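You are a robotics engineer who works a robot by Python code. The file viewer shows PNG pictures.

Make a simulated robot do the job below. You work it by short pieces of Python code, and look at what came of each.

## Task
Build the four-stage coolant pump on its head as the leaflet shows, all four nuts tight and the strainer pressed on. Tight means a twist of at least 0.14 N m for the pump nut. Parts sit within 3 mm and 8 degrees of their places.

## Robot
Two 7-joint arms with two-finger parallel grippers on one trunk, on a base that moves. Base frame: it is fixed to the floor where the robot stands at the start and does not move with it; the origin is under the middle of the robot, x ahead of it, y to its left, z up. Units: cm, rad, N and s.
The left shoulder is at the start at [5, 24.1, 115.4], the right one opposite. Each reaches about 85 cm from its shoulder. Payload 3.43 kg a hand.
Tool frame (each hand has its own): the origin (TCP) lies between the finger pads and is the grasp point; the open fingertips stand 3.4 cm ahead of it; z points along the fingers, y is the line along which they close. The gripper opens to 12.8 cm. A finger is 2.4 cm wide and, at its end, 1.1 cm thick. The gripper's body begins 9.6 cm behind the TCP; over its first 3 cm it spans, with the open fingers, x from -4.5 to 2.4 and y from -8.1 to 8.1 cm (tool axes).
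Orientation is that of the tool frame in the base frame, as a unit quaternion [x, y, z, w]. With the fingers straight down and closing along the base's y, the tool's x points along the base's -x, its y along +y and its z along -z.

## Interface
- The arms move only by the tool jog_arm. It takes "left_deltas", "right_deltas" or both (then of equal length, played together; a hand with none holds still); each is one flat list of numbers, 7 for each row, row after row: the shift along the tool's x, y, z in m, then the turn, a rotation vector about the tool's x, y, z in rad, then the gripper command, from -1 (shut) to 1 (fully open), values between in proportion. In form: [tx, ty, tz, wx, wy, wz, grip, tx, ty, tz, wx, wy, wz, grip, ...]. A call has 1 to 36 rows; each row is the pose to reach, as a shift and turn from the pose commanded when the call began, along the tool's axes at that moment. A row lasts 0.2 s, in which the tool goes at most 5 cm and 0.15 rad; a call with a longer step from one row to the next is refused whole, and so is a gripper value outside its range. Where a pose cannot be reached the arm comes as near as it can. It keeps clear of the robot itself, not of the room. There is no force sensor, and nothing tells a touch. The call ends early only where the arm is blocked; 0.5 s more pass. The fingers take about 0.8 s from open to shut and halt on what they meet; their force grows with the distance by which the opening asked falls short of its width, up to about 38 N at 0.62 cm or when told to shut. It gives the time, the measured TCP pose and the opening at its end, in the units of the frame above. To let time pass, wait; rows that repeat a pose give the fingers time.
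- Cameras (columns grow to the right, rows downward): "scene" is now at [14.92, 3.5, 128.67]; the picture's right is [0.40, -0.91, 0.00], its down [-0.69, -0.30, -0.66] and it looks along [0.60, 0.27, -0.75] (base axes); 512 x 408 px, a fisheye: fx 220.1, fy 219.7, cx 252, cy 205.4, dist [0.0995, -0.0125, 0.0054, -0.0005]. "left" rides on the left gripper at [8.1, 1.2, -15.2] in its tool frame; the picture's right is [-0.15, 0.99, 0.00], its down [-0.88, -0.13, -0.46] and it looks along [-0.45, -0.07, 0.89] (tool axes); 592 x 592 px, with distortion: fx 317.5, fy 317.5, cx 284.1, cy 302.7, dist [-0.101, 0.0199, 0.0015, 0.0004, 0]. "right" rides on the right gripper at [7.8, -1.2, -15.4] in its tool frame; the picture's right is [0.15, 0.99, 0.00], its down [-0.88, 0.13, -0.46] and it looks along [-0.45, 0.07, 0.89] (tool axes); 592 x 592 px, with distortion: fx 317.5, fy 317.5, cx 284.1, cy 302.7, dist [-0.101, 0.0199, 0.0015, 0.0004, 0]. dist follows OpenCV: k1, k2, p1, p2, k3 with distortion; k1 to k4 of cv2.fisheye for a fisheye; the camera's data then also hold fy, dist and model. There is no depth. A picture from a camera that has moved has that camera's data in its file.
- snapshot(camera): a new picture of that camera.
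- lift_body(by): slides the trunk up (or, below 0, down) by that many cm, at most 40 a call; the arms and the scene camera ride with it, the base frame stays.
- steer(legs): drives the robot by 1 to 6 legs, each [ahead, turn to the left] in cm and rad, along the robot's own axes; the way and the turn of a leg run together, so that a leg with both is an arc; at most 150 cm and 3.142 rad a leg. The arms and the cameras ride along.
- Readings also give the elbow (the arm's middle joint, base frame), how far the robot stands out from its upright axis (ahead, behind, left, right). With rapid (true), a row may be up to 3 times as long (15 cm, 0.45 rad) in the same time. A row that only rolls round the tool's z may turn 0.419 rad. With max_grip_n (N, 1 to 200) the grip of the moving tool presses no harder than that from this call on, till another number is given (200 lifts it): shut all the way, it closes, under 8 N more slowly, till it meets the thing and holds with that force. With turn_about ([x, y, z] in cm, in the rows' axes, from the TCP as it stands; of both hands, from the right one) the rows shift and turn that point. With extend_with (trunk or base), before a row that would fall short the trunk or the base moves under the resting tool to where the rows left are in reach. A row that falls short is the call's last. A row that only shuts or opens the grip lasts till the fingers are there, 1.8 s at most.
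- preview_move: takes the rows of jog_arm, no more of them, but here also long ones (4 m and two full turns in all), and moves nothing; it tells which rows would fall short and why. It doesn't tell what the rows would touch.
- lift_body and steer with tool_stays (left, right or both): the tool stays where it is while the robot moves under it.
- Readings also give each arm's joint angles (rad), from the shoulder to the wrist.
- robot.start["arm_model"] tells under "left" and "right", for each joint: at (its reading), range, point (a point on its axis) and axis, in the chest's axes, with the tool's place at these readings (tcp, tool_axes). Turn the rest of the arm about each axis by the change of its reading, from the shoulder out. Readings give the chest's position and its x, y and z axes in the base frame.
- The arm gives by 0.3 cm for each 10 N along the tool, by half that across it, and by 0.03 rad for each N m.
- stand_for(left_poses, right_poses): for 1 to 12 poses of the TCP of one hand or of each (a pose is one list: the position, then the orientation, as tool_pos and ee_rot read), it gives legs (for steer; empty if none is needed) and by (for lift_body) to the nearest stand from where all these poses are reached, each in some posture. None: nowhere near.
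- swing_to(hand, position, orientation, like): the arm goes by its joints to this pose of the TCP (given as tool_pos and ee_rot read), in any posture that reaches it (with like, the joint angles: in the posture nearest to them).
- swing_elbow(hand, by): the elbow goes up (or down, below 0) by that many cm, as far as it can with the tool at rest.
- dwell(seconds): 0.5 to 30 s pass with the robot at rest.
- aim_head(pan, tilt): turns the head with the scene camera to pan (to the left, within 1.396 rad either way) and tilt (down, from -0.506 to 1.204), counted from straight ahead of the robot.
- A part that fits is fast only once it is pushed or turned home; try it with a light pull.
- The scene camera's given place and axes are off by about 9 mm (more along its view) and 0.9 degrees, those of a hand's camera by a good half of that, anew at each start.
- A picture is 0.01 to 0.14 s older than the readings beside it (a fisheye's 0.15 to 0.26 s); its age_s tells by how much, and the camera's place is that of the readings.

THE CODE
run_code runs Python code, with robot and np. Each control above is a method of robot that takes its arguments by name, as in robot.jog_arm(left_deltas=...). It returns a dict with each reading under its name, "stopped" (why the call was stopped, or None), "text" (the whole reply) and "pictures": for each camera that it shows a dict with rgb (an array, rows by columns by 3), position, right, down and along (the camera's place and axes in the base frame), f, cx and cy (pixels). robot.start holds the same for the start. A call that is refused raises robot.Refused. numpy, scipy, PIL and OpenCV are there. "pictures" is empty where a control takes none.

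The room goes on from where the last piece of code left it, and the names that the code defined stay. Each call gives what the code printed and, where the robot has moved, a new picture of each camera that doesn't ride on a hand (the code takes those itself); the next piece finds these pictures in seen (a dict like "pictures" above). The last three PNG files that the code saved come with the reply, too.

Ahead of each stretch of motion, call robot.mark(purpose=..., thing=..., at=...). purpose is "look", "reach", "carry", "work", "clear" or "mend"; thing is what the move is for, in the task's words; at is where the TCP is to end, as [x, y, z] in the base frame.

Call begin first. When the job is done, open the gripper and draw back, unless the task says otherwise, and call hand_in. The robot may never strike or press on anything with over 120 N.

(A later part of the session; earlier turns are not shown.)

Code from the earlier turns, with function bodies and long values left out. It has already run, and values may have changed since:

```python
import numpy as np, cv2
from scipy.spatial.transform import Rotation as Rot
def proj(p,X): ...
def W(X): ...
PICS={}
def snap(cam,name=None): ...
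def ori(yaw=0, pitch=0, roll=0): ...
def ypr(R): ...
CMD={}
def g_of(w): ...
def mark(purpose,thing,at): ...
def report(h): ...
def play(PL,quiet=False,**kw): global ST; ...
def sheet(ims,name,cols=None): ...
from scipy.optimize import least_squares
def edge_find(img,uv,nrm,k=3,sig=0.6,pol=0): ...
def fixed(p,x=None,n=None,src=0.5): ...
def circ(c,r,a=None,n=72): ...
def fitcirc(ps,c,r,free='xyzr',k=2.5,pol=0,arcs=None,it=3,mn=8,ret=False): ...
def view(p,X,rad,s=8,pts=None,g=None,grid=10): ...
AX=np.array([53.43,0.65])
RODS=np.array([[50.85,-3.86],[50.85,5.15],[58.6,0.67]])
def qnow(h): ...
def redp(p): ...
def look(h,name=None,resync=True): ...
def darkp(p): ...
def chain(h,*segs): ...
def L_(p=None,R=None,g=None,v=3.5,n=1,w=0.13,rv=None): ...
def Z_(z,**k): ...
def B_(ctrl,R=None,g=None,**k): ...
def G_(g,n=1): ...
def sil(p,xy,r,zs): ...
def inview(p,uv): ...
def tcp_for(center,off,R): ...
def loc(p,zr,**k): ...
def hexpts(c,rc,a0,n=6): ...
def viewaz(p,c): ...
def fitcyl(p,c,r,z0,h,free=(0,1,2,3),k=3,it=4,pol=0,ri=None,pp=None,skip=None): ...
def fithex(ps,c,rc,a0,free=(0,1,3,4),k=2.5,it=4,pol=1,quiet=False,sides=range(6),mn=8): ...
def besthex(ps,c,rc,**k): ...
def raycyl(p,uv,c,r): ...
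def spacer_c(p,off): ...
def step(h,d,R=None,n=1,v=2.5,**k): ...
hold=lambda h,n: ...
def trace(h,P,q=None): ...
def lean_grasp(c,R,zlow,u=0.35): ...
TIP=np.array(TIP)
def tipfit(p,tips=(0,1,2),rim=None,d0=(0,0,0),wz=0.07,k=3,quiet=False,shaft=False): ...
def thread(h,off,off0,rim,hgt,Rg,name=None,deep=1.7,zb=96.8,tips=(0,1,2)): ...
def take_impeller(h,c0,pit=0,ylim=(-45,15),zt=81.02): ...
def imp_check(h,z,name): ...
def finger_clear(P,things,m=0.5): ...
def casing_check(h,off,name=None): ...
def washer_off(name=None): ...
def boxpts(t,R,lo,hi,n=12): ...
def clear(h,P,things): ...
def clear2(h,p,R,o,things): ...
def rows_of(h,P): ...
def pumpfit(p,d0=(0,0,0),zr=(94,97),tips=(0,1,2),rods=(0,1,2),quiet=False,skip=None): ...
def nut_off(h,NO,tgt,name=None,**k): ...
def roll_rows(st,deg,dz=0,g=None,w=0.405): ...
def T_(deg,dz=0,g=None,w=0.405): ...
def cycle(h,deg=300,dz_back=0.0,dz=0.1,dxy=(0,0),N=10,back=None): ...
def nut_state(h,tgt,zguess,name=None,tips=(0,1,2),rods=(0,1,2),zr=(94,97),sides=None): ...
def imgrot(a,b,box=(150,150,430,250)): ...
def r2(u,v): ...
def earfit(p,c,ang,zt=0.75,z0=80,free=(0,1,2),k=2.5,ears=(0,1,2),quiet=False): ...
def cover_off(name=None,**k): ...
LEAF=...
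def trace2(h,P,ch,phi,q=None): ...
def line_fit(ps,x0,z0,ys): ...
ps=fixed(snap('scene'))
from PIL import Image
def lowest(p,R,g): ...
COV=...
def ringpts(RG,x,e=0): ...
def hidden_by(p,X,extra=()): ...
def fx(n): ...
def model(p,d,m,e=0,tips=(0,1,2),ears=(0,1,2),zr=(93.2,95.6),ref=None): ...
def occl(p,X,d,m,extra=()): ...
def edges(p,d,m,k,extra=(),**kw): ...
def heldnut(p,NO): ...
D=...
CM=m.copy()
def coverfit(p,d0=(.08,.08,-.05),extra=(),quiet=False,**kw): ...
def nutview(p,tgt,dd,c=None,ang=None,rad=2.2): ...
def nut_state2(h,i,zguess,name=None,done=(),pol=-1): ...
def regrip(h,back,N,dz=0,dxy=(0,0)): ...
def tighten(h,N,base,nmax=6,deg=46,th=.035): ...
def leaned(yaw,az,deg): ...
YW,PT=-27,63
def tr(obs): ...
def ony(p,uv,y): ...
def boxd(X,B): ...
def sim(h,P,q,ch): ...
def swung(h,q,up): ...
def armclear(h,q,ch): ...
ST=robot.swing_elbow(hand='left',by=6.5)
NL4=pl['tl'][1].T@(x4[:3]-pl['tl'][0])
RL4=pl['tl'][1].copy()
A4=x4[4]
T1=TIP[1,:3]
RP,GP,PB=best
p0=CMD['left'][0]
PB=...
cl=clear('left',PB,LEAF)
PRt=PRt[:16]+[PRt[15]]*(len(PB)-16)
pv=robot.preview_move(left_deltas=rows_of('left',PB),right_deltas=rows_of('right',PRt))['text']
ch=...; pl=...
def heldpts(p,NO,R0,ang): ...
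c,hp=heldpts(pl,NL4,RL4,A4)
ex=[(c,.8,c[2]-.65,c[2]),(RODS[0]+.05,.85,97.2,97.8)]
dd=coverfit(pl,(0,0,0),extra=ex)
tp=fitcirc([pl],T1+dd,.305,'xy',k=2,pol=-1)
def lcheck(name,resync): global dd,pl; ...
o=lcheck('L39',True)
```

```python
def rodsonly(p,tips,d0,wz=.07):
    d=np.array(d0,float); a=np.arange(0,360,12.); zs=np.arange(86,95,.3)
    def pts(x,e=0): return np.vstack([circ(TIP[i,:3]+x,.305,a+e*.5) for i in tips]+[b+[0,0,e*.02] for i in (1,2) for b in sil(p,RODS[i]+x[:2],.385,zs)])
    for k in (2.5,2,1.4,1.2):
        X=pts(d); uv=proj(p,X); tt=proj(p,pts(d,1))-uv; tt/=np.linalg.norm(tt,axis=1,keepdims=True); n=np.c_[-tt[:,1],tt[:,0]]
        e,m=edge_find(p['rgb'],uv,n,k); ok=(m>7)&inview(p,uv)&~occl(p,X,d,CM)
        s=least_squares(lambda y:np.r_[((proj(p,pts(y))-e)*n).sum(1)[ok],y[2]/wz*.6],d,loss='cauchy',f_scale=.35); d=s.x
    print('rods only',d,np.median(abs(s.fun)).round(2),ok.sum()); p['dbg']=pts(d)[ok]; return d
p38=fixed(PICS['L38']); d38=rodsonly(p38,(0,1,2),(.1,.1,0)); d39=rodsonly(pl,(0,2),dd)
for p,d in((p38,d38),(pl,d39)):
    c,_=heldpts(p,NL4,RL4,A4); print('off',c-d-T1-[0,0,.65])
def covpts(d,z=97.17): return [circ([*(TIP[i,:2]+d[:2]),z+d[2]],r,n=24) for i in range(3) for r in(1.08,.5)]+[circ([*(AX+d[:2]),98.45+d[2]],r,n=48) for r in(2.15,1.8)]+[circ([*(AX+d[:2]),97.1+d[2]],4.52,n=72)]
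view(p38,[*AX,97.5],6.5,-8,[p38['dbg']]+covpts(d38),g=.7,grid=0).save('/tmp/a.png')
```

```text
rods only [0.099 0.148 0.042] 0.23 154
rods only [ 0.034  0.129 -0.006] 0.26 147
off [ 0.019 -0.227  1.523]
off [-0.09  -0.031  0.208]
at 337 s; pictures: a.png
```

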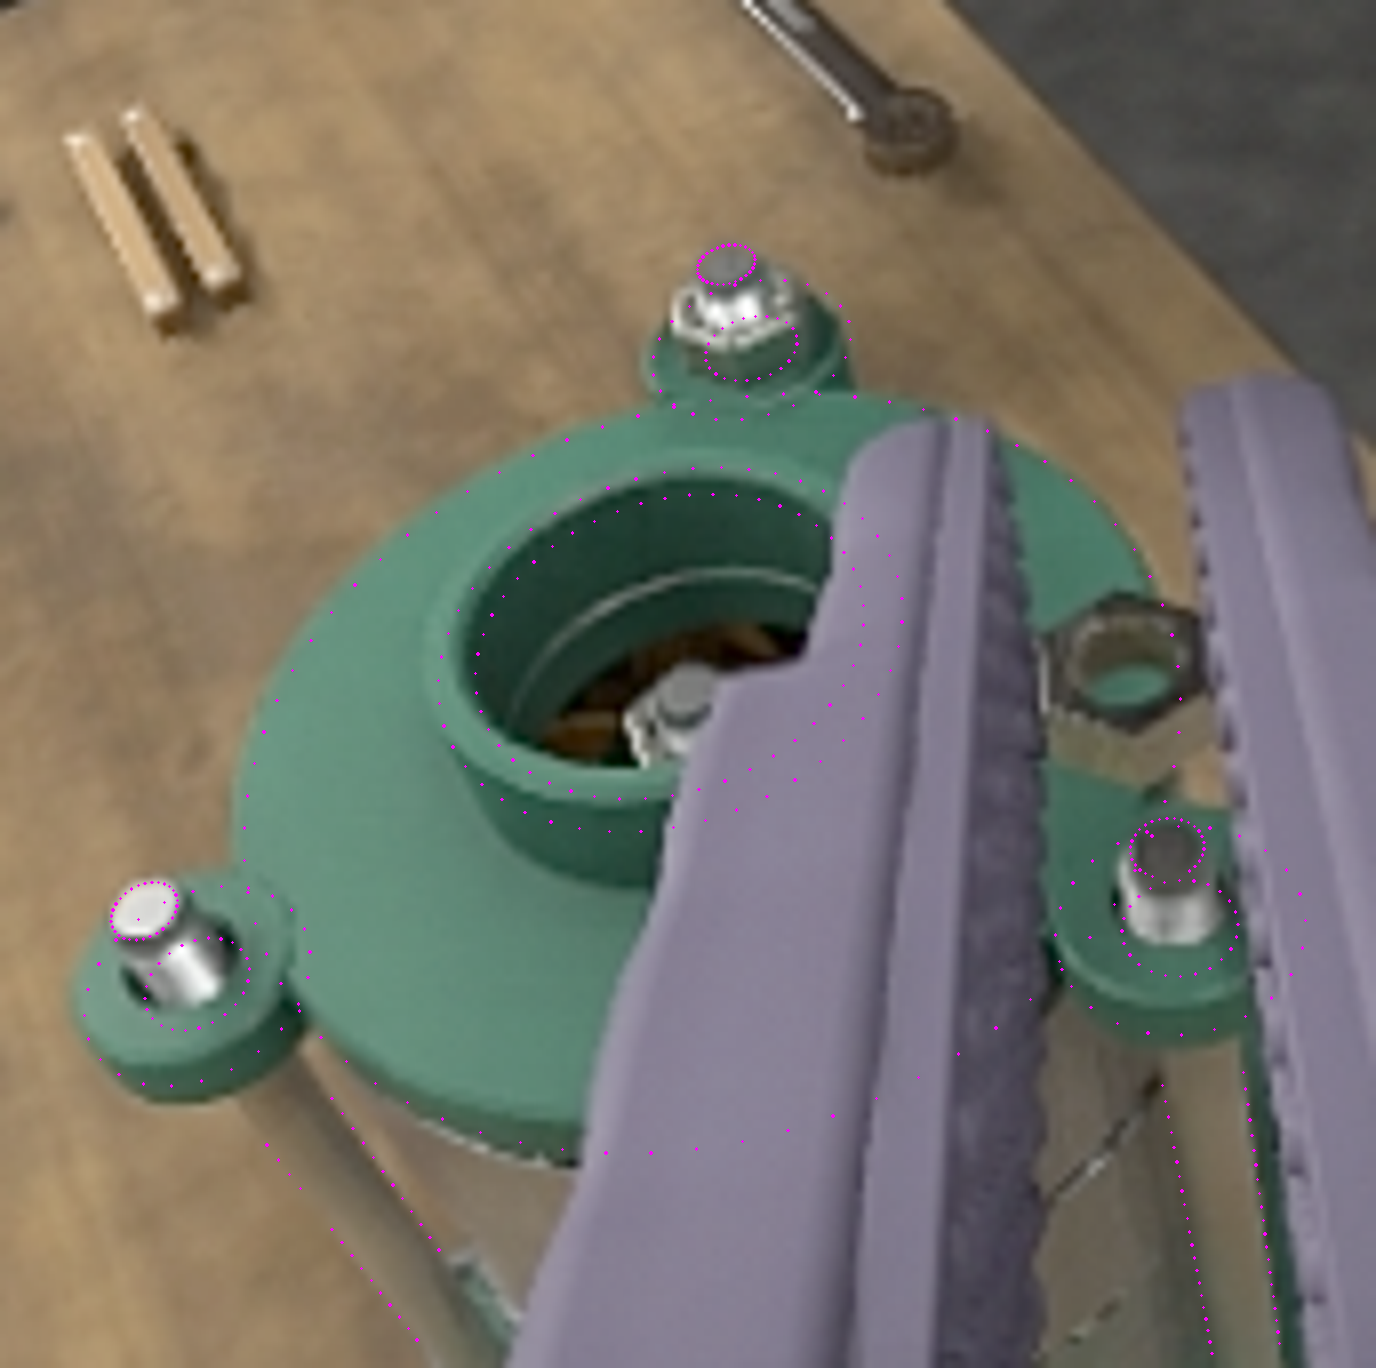

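```python
def cpts(y,d,e=0):
    dz,tx,ty,cx,cy=y; a1=np.arange(0,360,10.)+e*.5; a2=np.arange(0,360,5.)+e*.5; a3=np.arange(0,360,3.)+e*.5
    Q=[circ([*(TIP[i,:2]-AX),0.0],r,a1) for i in range(3) for r in(1.07,.53)]+[circ([0,0,1.28],r,a2) for r in(2.12,1.83)]+[circ([0,0,-.05],4.5,a3)]
    Q=np.vstack(Q); return Rot.from_rotvec([tx,ty,0]).apply(Q)+[AX[0]+cx,AX[1]+cy,97.17+dz]+d
def tiltfit(p,d,y0,nuts=(0,),extra=(),show=True):
    y=np.array(y0,float)
    for k in (2.5,2,1.5,1.2):
        X=cpts(y,d); uv=proj(p,X); tt=proj(p,cpts(y,d,1))-uv; tt/=np.linalg.norm(tt,axis=1,keepdims=True); n=np.c_[-tt[:,1],tt[:,0]]
        e,m=edge_find(p['rgb'],uv,n,k)
        ex=[(RODS[i]+d[:2],.42,97.7,98.35) for i in range(3)]+[(RODS[i]+d[:2],.8,97.3,97.9) for i in nuts]+list(extra)
        ok=(m>5)&inview(p,uv)&~hidden_by(p,X,ex)
        for i in nuts: ok&=np.linalg.norm(X[:,:2]-RODS[i]-d[:2],axis=1)>.8
        s=least_squares(lambda v:np.r_[((proj(p,cpts(v,d))-e)*n).sum(1)[ok],v[3:]/.05],y,loss='cauchy',f_scale=.4); y=s.x
    E=Rot.from_rotvec([y[1],y[2],0]).apply(np.c_[TIP[:,:2]-AX,np.zeros(3)])[:,2]+97.17+y[0]
    print('dz %.2f tilt %.2f deg, shift %s, ear tops %s res %.2f n %d'%(y[0],np.degrees(np.hypot(y[1],y[2])),y[3:].round(2),E.round(2),np.median(abs(s.fun)),ok.sum())); p['dbg']=cpts(y,d)[ok]; return y
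p32=fx('L32'); y32=tiltfit(p32,D[0],np.zeros(5),nuts=())
y38=tiltfit(p38,d38,[.25,.04,-.025,0,0],extra=heldnut(p38,NL4))
y39=tiltfit(pl,d39,y38,extra=heldnut(pl,NL4))
sheet([view(p38,[*AX,97.5],6.5,-6,[p38['dbg']],g=.7,grid=0),view(p32,[*AX,97.5],6.5,-5,[p32['dbg']],g=.7,grid=0)],'/tmp/a.png')
s7=fixed(snap('scene','S7')); sheet([view(s7,[*AX,96],8,-8,None,g=.7,grid=0),view(ps,[*AX,96],8,-8,None,g=.7,grid=0)],'/tmp/b.png')
```

```text
dz 0.04 tilt 0.85 deg, shift [0.02 0.01], ear tops [97.22 97.27 97.14] res 0.41 n 396
dz 0.22 tilt 2.03 deg, shift [ 0.01 -0.04], ear tops [97.21 97.51 97.46] res 0.36 n 270
dz 0.21 tilt 2.27 deg, shift [ 0.02 -0.05], ear tops [97.18 97.51 97.45] res 0.35 n 305
at 337 s; pictures: b.png
```

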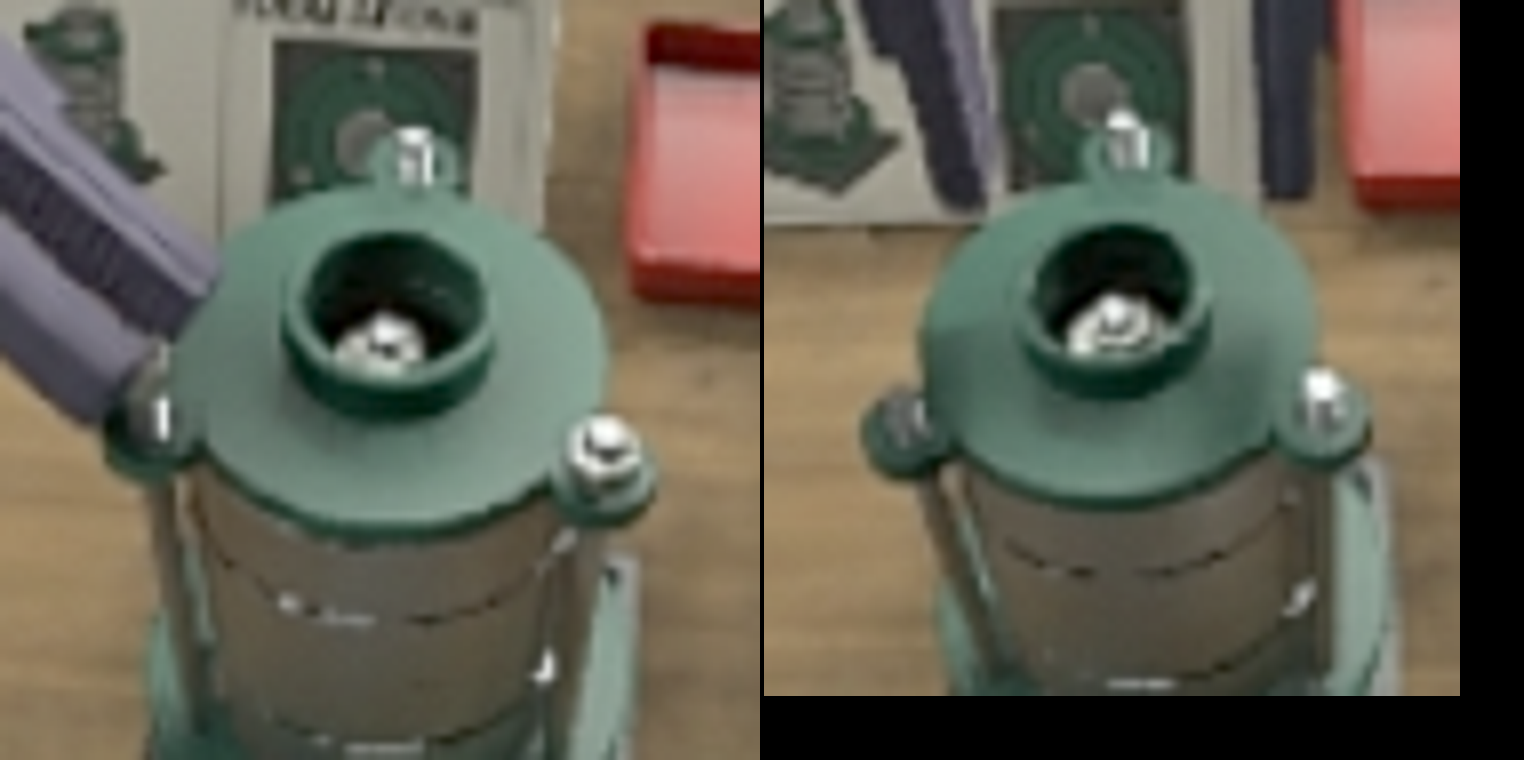

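View /tmp/a.png

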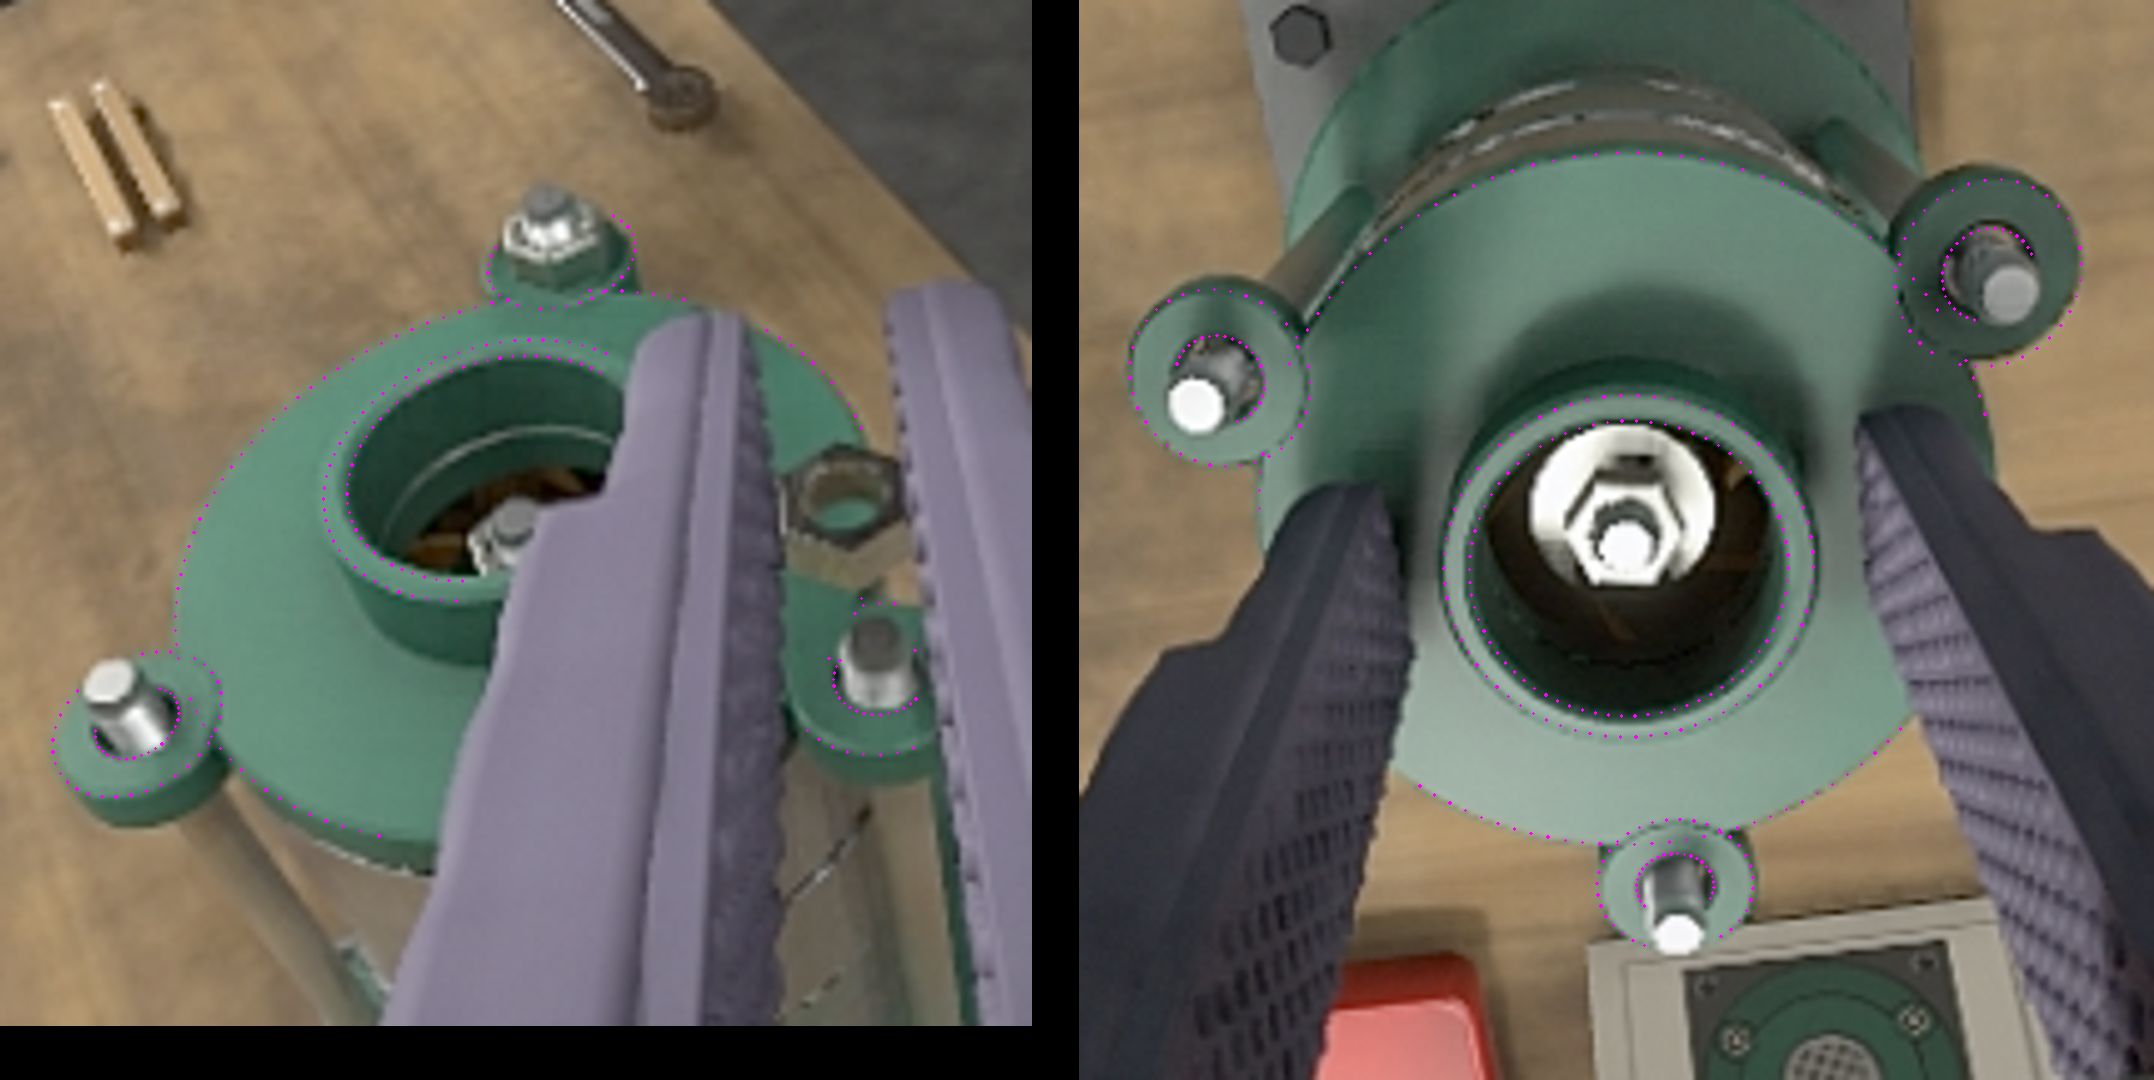

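```python
p0=CMD['left'][0]
play({'left':chain('left',L_(p0+[.09,.03,-.1]),L_(p0+[.09,.03,-.58],n=2))},max_grip_n=10)
def lcheck(name,resync):
    global pl,dd
    pl=look('left',name,resync); c,hp=heldpts(pl,NL4,RL4,A4)
    dd=rodsonly(pl,(0,2),d39); o=c-dd-T1-[0,0,.65]; print('off',o,'open',pl['open'])
    sheet([view(pl,T1+[0,0,.2],2.2,10,hp+[circ(T1+dd,.305,n=12)],g=.6,grid=0),view(pl,T1+[0,0,.2],2.2,10,None,g=.6,grid=0)],'/tmp/b.png'); return o
o=lcheck('L40',False)
```

```text
left t 338.1 at [ 51.908   7.304 100.65 ] ypr [ 65.265 -63.023   0.421] err [ 0.047 -0.078 -0.062] rot err [-0.019  0.091  0.053] open 1.25 q [1.892, 0.972, -1.981, 1.803, -0.297, 1.176, -1.571]
rods only [0.029 0.046 0.001] 0.18 160
off [ 0.032 -0.055 -0.429] open 1.25
at 338 s; pictures: scene, b.png
```

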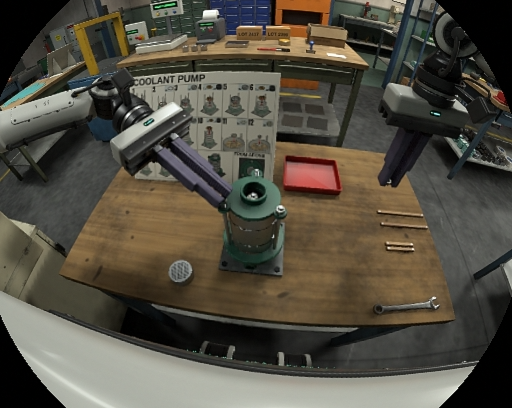

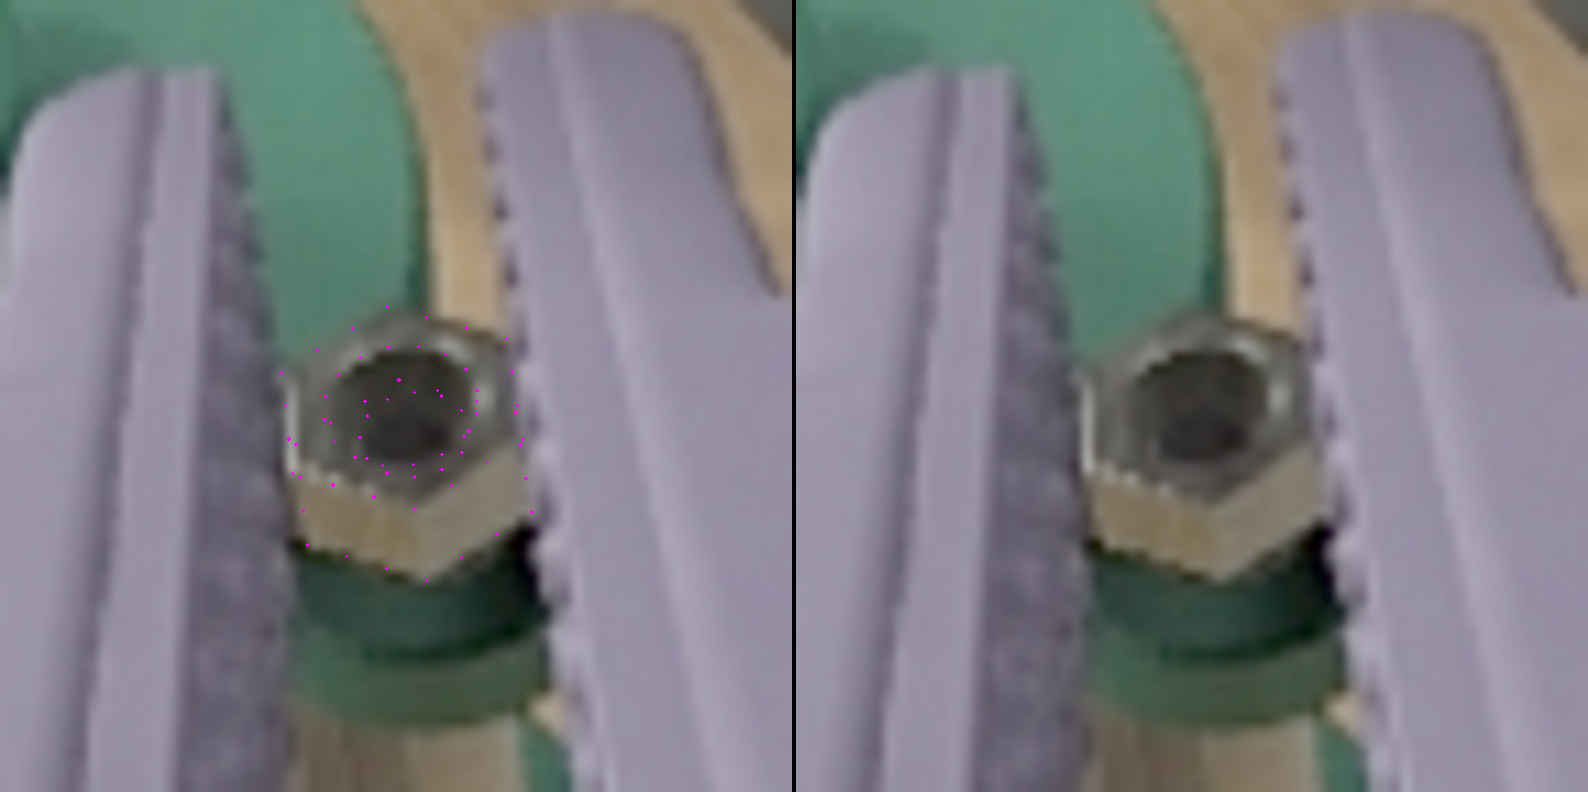

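```python
ch=W(ST['chest position']); p0,R0=CMD['left']; tip0=p0+3.4*R0[:,2]
P=chain('left',G_(g_of(2.4)),L_(p0+[0,0,1.2]))
n=9
for i in range(1,n+1):
    u=i/n; R=R0@Rot.from_rotvec(Rot.from_matrix(R0.T@ori(66.3)).as_rotvec()*u).as_matrix()
    tip=(tip0+[0,0,1.2])*(1-u)+np.array([T1[0]+.03,T1[1]+.04,99.9])*u+[0,0,.8*np.sin(np.pi*u)]
    P.append((tip-3.4*R[:,2],R,g_of(2.4)))
P+=roll_rows(P[-1],-180,99.9-98.6); P+=L_(P[-1][0]-[0,0,.65],n=1)(P[-1])
NUTP=[(list(x),0) for x in circ(T1+[0,0,.25],.75,n=12)]; COV2=[([a[0],a[1],a[2]+.3],r) for a,r in COV[:72]]
print(len(P),'cover',np.round([clear('left',[x],COV2) for x in P],1),'nut',np.round([clear('left',[x],NUTP) for x in P],1))
q2,o=sim('left',P+roll_rows(P[-1],300,.15),qnow('left'),ch); print(o[:,0].min().round(1),o[:,1].max().round(2),o[:,6].round(1))
pv=robot.preview_move(left_deltas=rows_of('left',P+roll_rows(P[-1],300,.15)))['text']; print(pv)
if 'fall short' not in pv and o[:,0].min()>2:
    mark('reach','nut on the left tie rod, upright grip',P[-1][0])
    play({'left':P},max_grip_n=10)
    pl=look('left','L41',False); dd=rodsonly(pl,(0,1,2),(0,0,0)); print('tcp off',pl['tl'][0]-dd-T1)
    sheet([view(pl,T1,2.2,10,[circ(T1+dd,.305,n=12),hexpts(T1+dd+[0,0,.1],.735,6.3,3)],g=.6,grid=0),view(pl,[*AX,97.5],7,-4,[pl['dbg']],g=.7,grid=0)],'/tmp/b.png')
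```

```text
20 cover [0.8 1.4 1.7 2.  2.2 2.4 2.4 2.3 2.  1.6 1.2 1.4 1.9 1.8 1.  0.5 0.6 0.5 0.5 0.5] nut [0.4 0.8 1.1 1.4 1.6 1.8 1.9 1.9 1.8 1.7 1.4 1.2 1.1 0.9 0.8 0.6 0.5 0.5 0.4 0.4]
8.4 0.0 [-1.6 -1.5 -1.4 -1.3 -1.2 -1.2 -1.1 -1.  -0.9 -0.9 -0.8 -0.5 -0.1  0.2  0.5  0.8  1.1  1.5  1.9  1.9  1.6  1.3  1.   0.7  0.3 -0.  -0.4 -0.7 -1.1
 -1.5 -1.9 -2.2 -2.6]
every row is in reach
left t 342.9 at [ 50.884   5.149 101.32 ] ypr [-113.528    0.155    0.168] err [ 0.017 -0.03  -0.03 ] rot err [-0.21  -0.092  0.172] open 2.46 q [2.573, 0.321, -2.227, 1.957, -0.702, 1.145, 2.279]
rods only [-0.012  0.046 -0.011] 0.27 137
tcp off [ 0.001 -0.119  2.915]
at 343 s; pictures: scene, b.png
```

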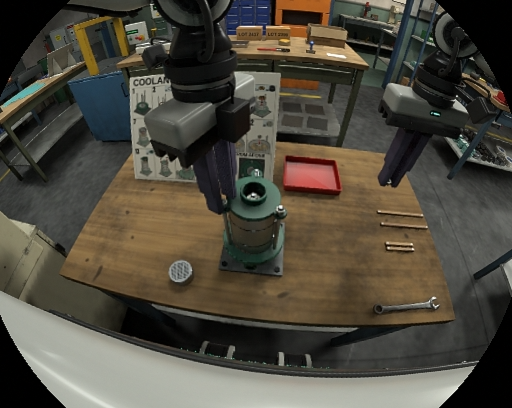

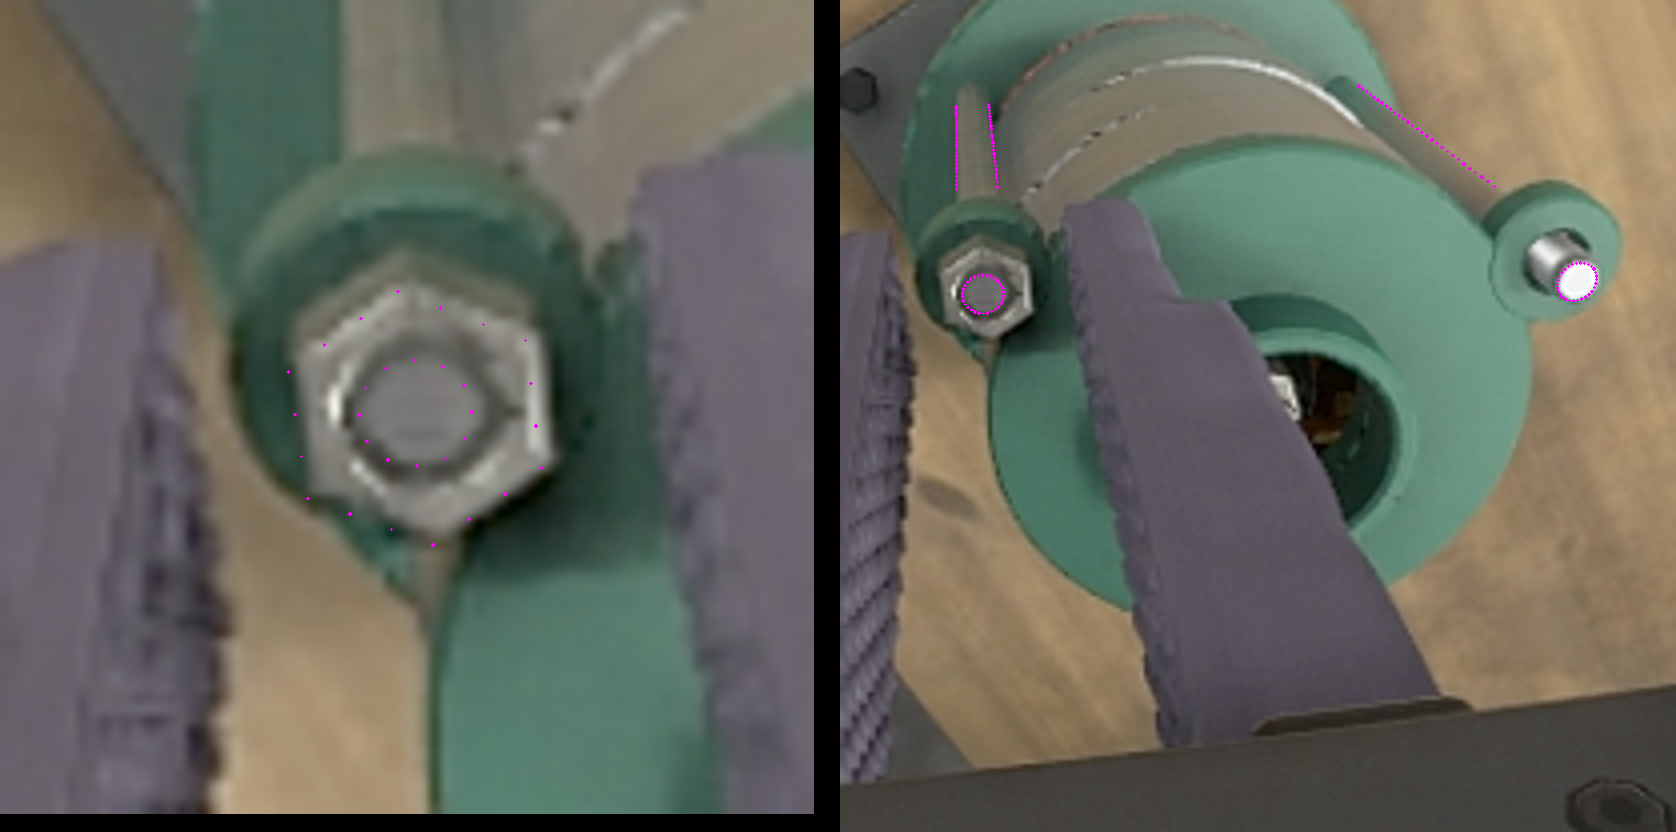

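```python
def rodsonly(p,tips,d0,wz=.07,rods=(0,1,2),nuts={},quiet=False):
    d=np.array(d0,float); a=np.arange(0,360,12.); zs=np.arange(86,95,.3)
    def pts(x,e=0): return np.vstack([circ(TIP[i,:3]+x,.305,a+e*.5) for i in tips]+[b+[0,0,e*.02] for i in rods for b in sil(p,RODS[i]+x[:2],.385,zs)])
    for k in (2.5,2,1.4,1.2):
        X=pts(d); uv=proj(p,X); tt=proj(p,pts(d,1))-uv; tt/=np.linalg.norm(tt,axis=1,keepdims=True); n=np.c_[-tt[:,1],tt[:,0]]
        e,m=edge_find(p['rgb'],uv,n,k); ok=(m>7)&inview(p,uv)&~occl(p,X,d,CM)
        s=least_squares(lambda y:np.r_[((proj(p,pts(y))-e)*n).sum(1)[ok],y[2]/wz*.6,(y[:2]-d0[:2])/.3],d,loss='cauchy',f_scale=.35); d=s.x
    if not quiet: print('rods only',d,np.median(abs(s.fun)).round(2),ok.sum())
    p['dbg']=pts(d)[ok]; return d
YC=y38.copy()
def state(h,i,zguess,nuts,name=None,d0=(.05,.05,0)):
    global YC
    tgt=TIP[i,:3]; p=look(h,name,False); t,R=p['tl']; dd=rodsonly(p,(0,1,2),np.array(d0),quiet=True); c=np.array([tgt[0],tgt[1],zguess])+dd; best=None
    for a in (0,15,30,45):
        r=fithex([p],c,.74,ypr(R)[0]+a,free=(0,1,4),pol=-1,quiet=True,k=2.2)
        if best is None or r[1]<best[1]: best=r
    hx,res=best; v=np.array([*(hx[:2]-p['position'][:2]),0]); L=np.linalg.norm(v); v/=L; k=(p['position'][2]-hx[2])/L
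    z1=hx[2]+((hx[:2]-c[:2])@v[:2])*k-dd[2]; tcp=t-dd; rel=(hx[4]-ypr(R)[0]+30)%60-30
    print(f"nut top {z1:.2f} hex {hx[4]:.1f} rel {rel:.1f} res {res:.2f} | tips z {tcp[2]-3.4:.2f} (cmd {CMD[h][0][2]-3.4:.2f}) tcp off {(tcp[:2]-tgt[:2]).round(2)} open {p['open']} yaw {ypr(R)[0]:.1f} dd {dd.round(2)}")
    im1=view(p,c,2.2,7,[hexpts(hx[:3],.74,hx[4],3),circ(tgt+dd,.305,n=12)],g=.8,grid=0)
    YC=tiltfit(p,dd,YC,nuts=nuts); p['ims']=[im1,view(p,[*AX,97.5],7,-4,[p['dbg']],g=.8,grid=0)]; p['z']=z1; p['rel']=rel; p['dd']=dd; p['tcp']=tcp
    return p
mark('work','screw the nut down the left tie rod',CMD['left'][0]-[0,0,.5])
p0=CMD['left'][0]
play({'left':chain('left',L_(p0+[0,.06,0],g=g_of(.4)),T_(300,.17))},max_grip_n=10)
a=state('left',1,98.2,(0,1)); sheet(a['ims'],'/tmp/b.png')
```

```text
left t 347.2 at [ 51.017   5.135 101.15 ] ypr [-54.074  -0.115  -0.397] err [ 0.15  -0.104 -0.03 ] rot err [-0.141  0.388 -0.374] open 1.31 q [1.866, 0.506, -1.442, 1.95, -1.218, 1.719, -2.583]
nut top 98.30 hex 5.4 rel -0.6 res 0.23 | tips z 97.73 (cmd 97.78) tcp off [ 0.03 -0.01] open 1.31 yaw -54.0 dd [ 0.07  0.01 -0.  ]
dz 0.40 tilt 3.22 deg, shift [ 0. -0.], ear tops [97.28 97.71 97.73] res 0.35 n 35
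at 347 s; pictures: scene, b.png
```

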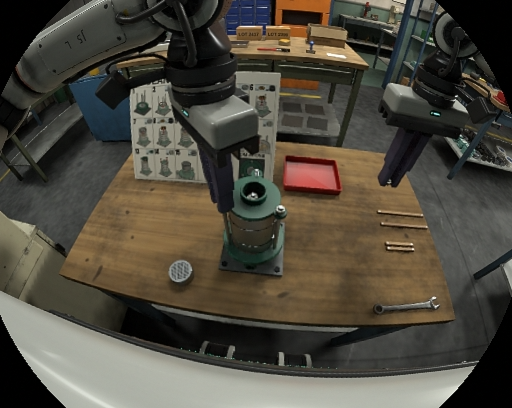

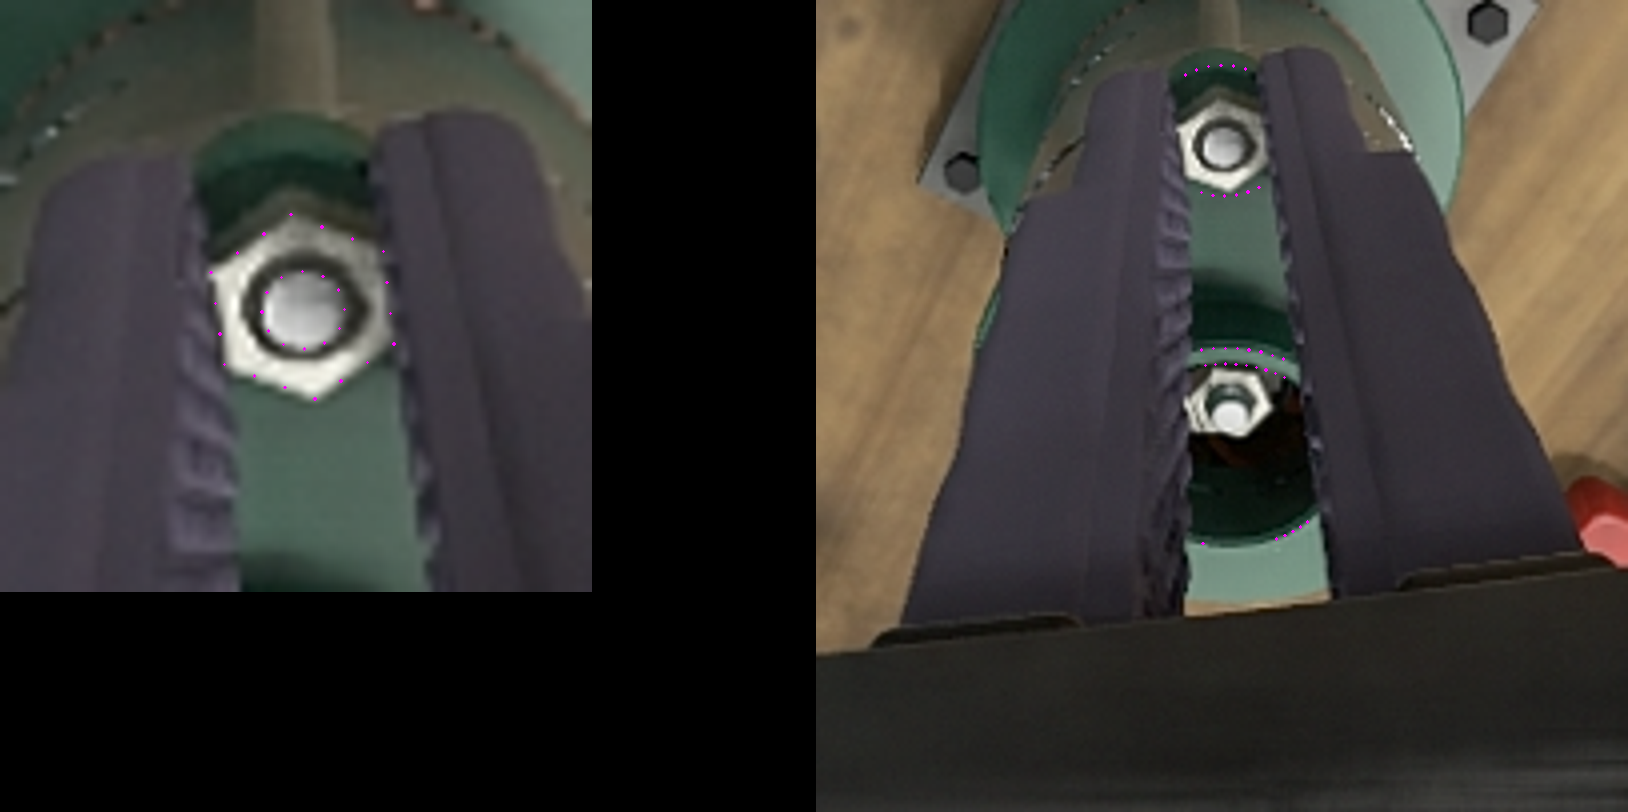

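```python
YC=y38.copy(); ims=[]
def regrip(h,back,N,dz=0,dxy=(0,0),g=None):
    P=chain(h,G_(g_of(2.3)),T_(-back,dz)); n=len(P)-1
    P=[P[0]]+[(p+np.array([dxy[0],dxy[1],0])*(i+1)/n,R,gg) for i,(p,R,gg) in enumerate(P[1:])]
    P+=[(P[-1][0],P[-1][1],-1.0 if g is None else g)]; play({h:P},quiet=True,max_grip_n=N); return ST[h+'_opening']
for k in range(2):
    regrip('left',300,10,g=g_of(.4)); a=state('left',1,98.3-.12*k,(0,1)); ims+=a['ims']; yk=YC.copy()
    play({'left':chain('left',T_(300,.12))},quiet=True,max_grip_n=10)
    b=state('left',1,98.18-.12*k,(0,1)); YC=yk; ims+=b['ims'][:1]
sheet(ims,'/tmp/b.png',cols=3)
```

```text
nut top 98.19 hex 7.0 rel 0.7 res 0.19 | tips z 97.67 (cmd 97.78) tcp off [ 0.04 -0.02] open 1.32 yaw -113.8 dd [-0.06  0.07  0.11]
dz 0.34 tilt 3.03 deg, shift [ 0.06 -0.03], ear tops [97.3  97.77 97.47] res 0.47 n 221
nut top 98.18 hex 8.0 rel 1.8 res 0.27 | tips z 97.65 (cmd 97.66) tcp off [0.01 0.  ] open 1.32 yaw -53.9 dd [0.12 0.02 0.01]
dz 0.87 tilt 13.37 deg, shift [-0.29  0.01], ear tops [98.93 98.27 96.9 ] res 0.36 n 30
nut top 98.09 hex 7.0 rel 0.8 res 0.21 | tips z 97.57 (cmd 97.66) tcp off [0.04 0.  ] open 1.32 yaw -113.7 dd [0.09 0.1  0.07]
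dz 0.30 tilt 3.08 deg, shift [ 0.05 -0.04], ear tops [97.24 97.72 97.44] res 0.43 n 220
nut top 98.02 hex 9.1 rel 2.7 res 0.26 | tips z 97.40 (cmd 97.54) tcp off [ 0.01 -0.  ] open 1.32 yaw -53.7 dd [-0.05  0.09 -0.01]
dz 0.75 tilt 14.33 deg, shift [-0.26  0.  ], ear tops [98.94 98.08 96.73] res 0.29 n 26
at 363 s; pictures: scene
```

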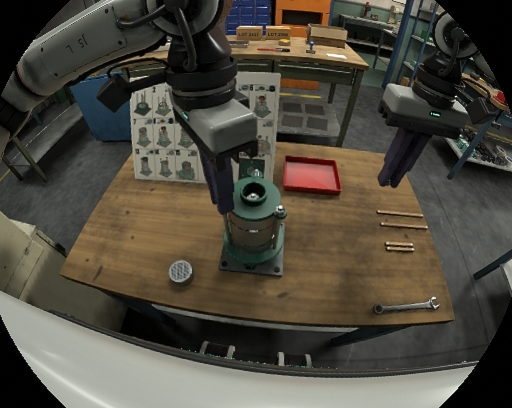

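View /tmp/b.png

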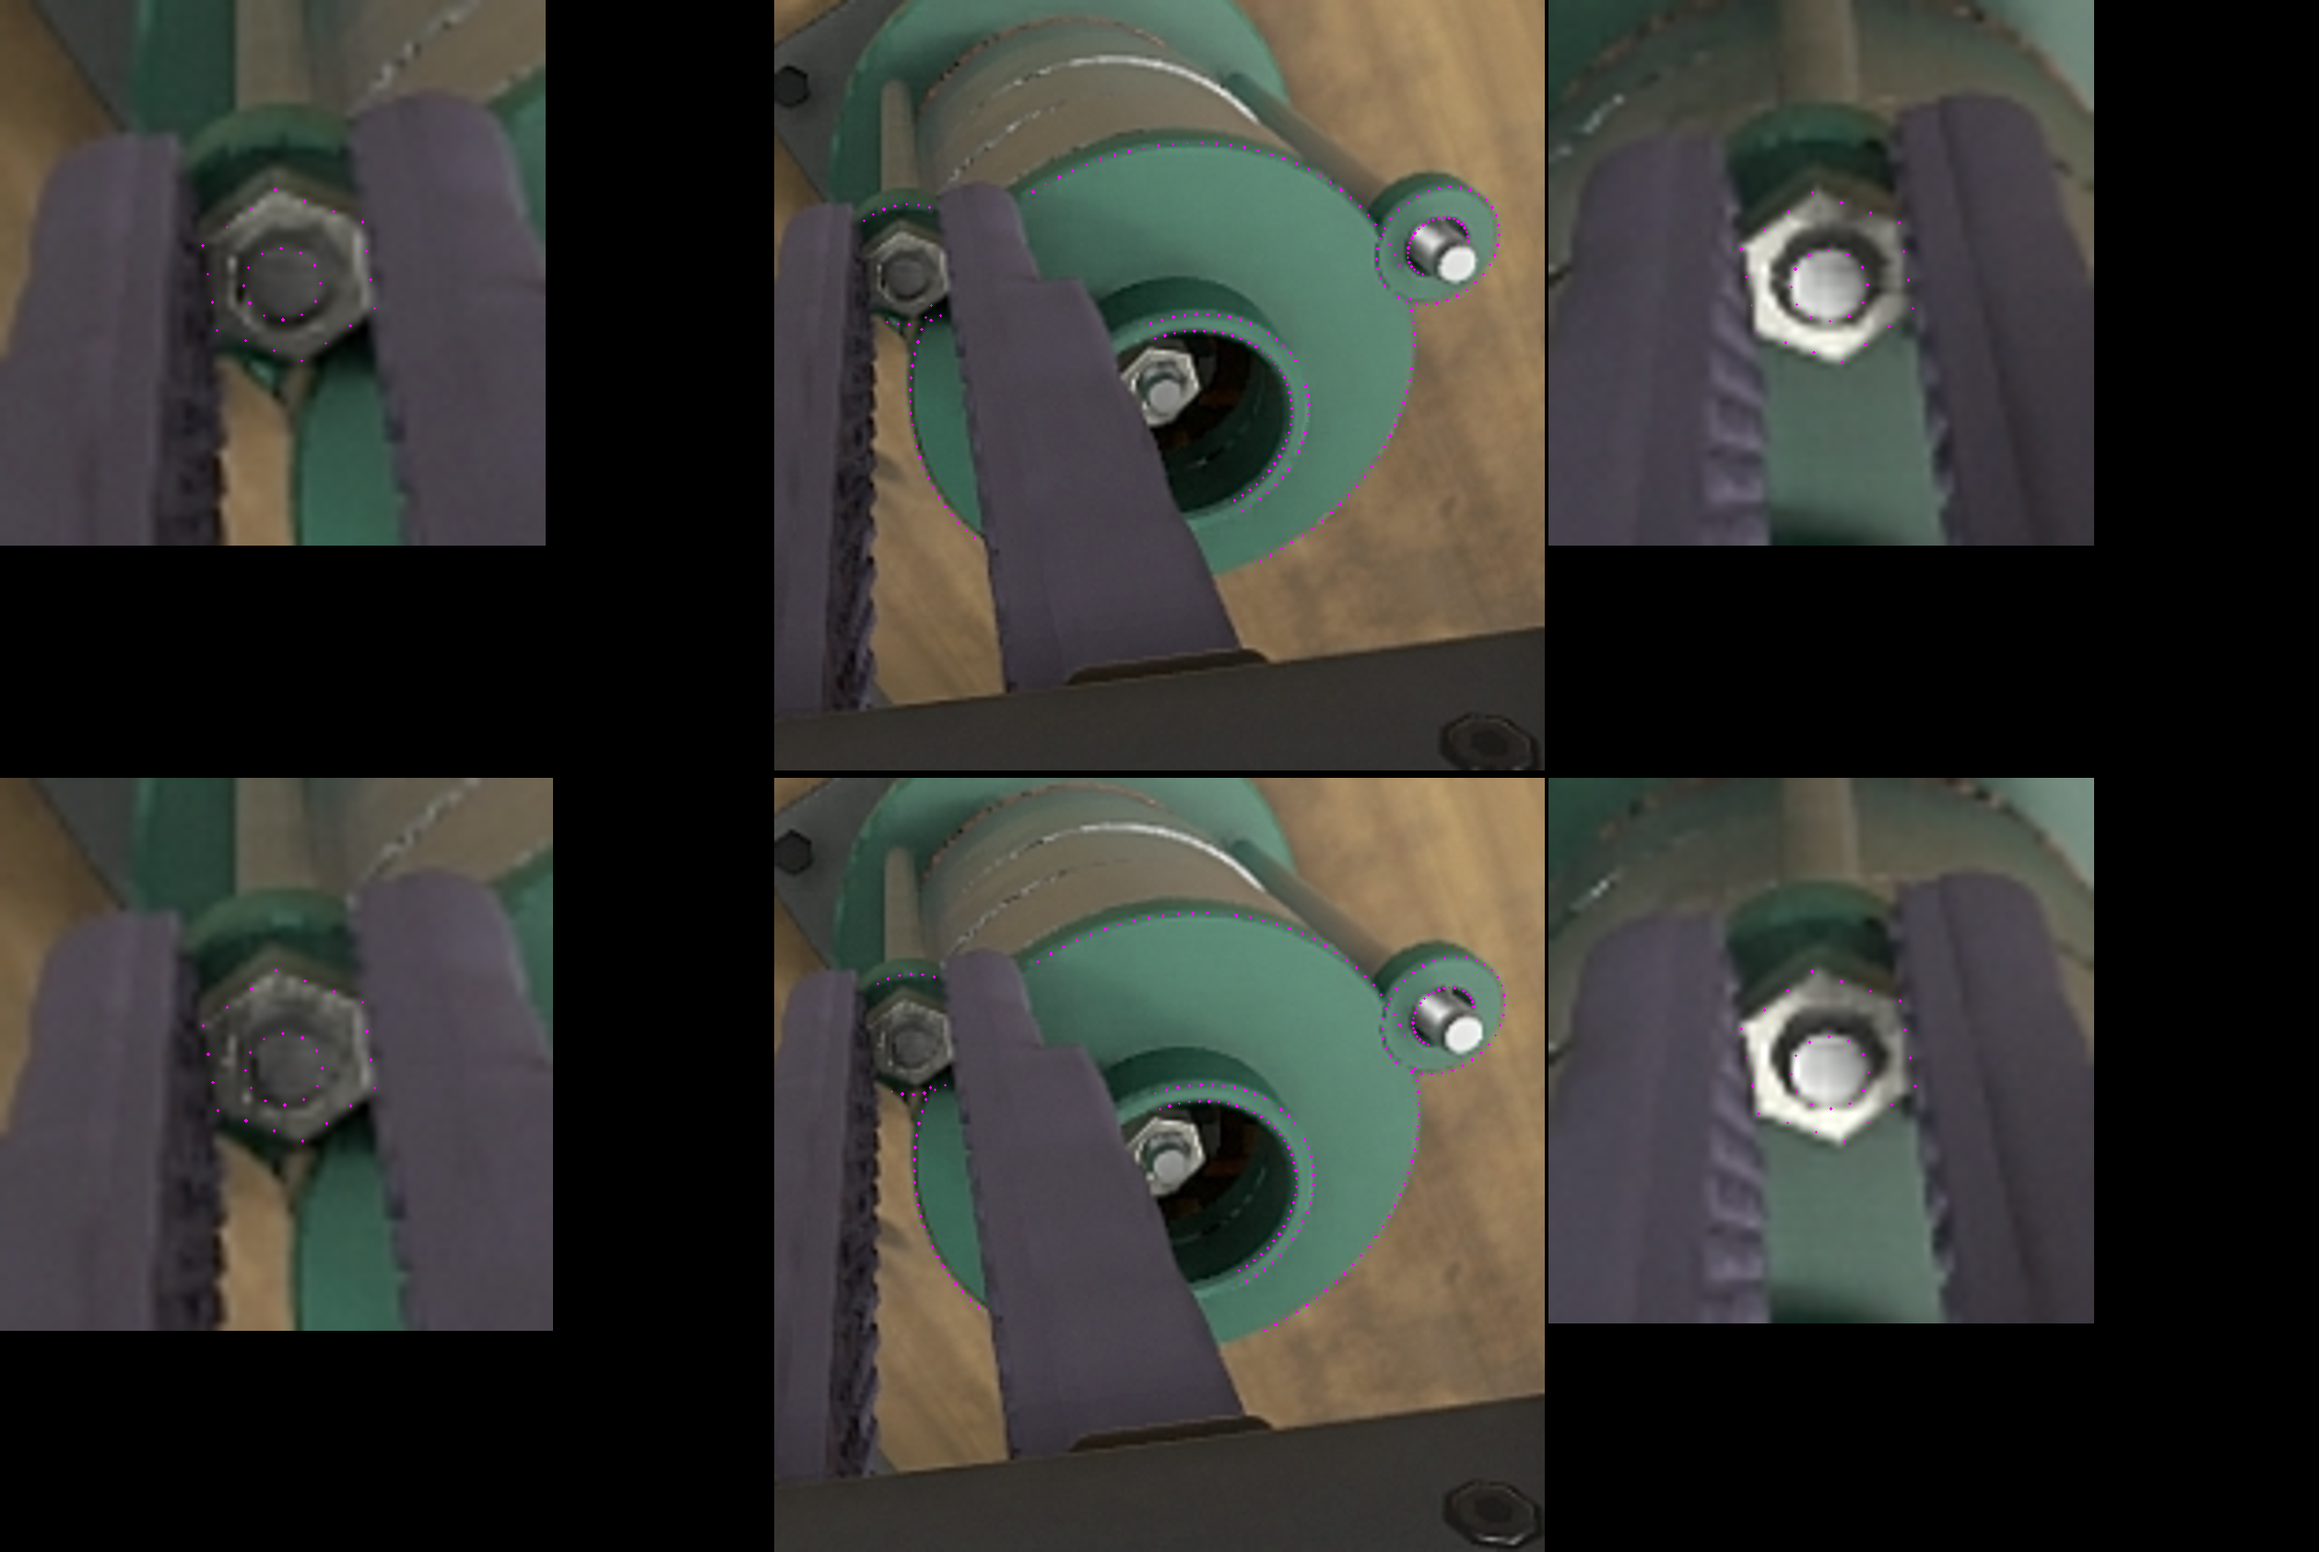

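```python
cycle('left',300,dz_back=-.05,dz=.1,N=10)
b=state('left',1,97.9,(0,1)); YC=yk
s8=fixed(snap('scene','S8'))
sheet([b['ims'][0],view(s7,[*AX,96],8,-6,None,g=.7,grid=0),view(s8,[*AX,96],8,-6,None,g=.7,grid=0)],'/tmp/b.png'); report('left')
```

```text
nut top 97.97 hex 7.9 rel 2.0 res 0.30 | tips z 97.40 (cmd 97.49) tcp off [ 0.06 -0.03] open 1.3 yaw -54.1 dd [ 0.02  0.14 -0.01]
dz 0.32 tilt 14.06 deg, shift [0.01 0.01], ear tops [96.33 97.66 98.49] res 0.51 n 35
left t 370.2 at [ 50.904   5.269 100.74 ] ypr [-54.073   0.248  -0.402] err [ 0.037  0.03  -0.15 ] rot err [-0.437  0.179 -0.374] open 1.3 q [1.843, 0.508, -1.426, 1.96, -1.237, 1.723, -2.574]
at 370 s; pictures: scene, b.png
```

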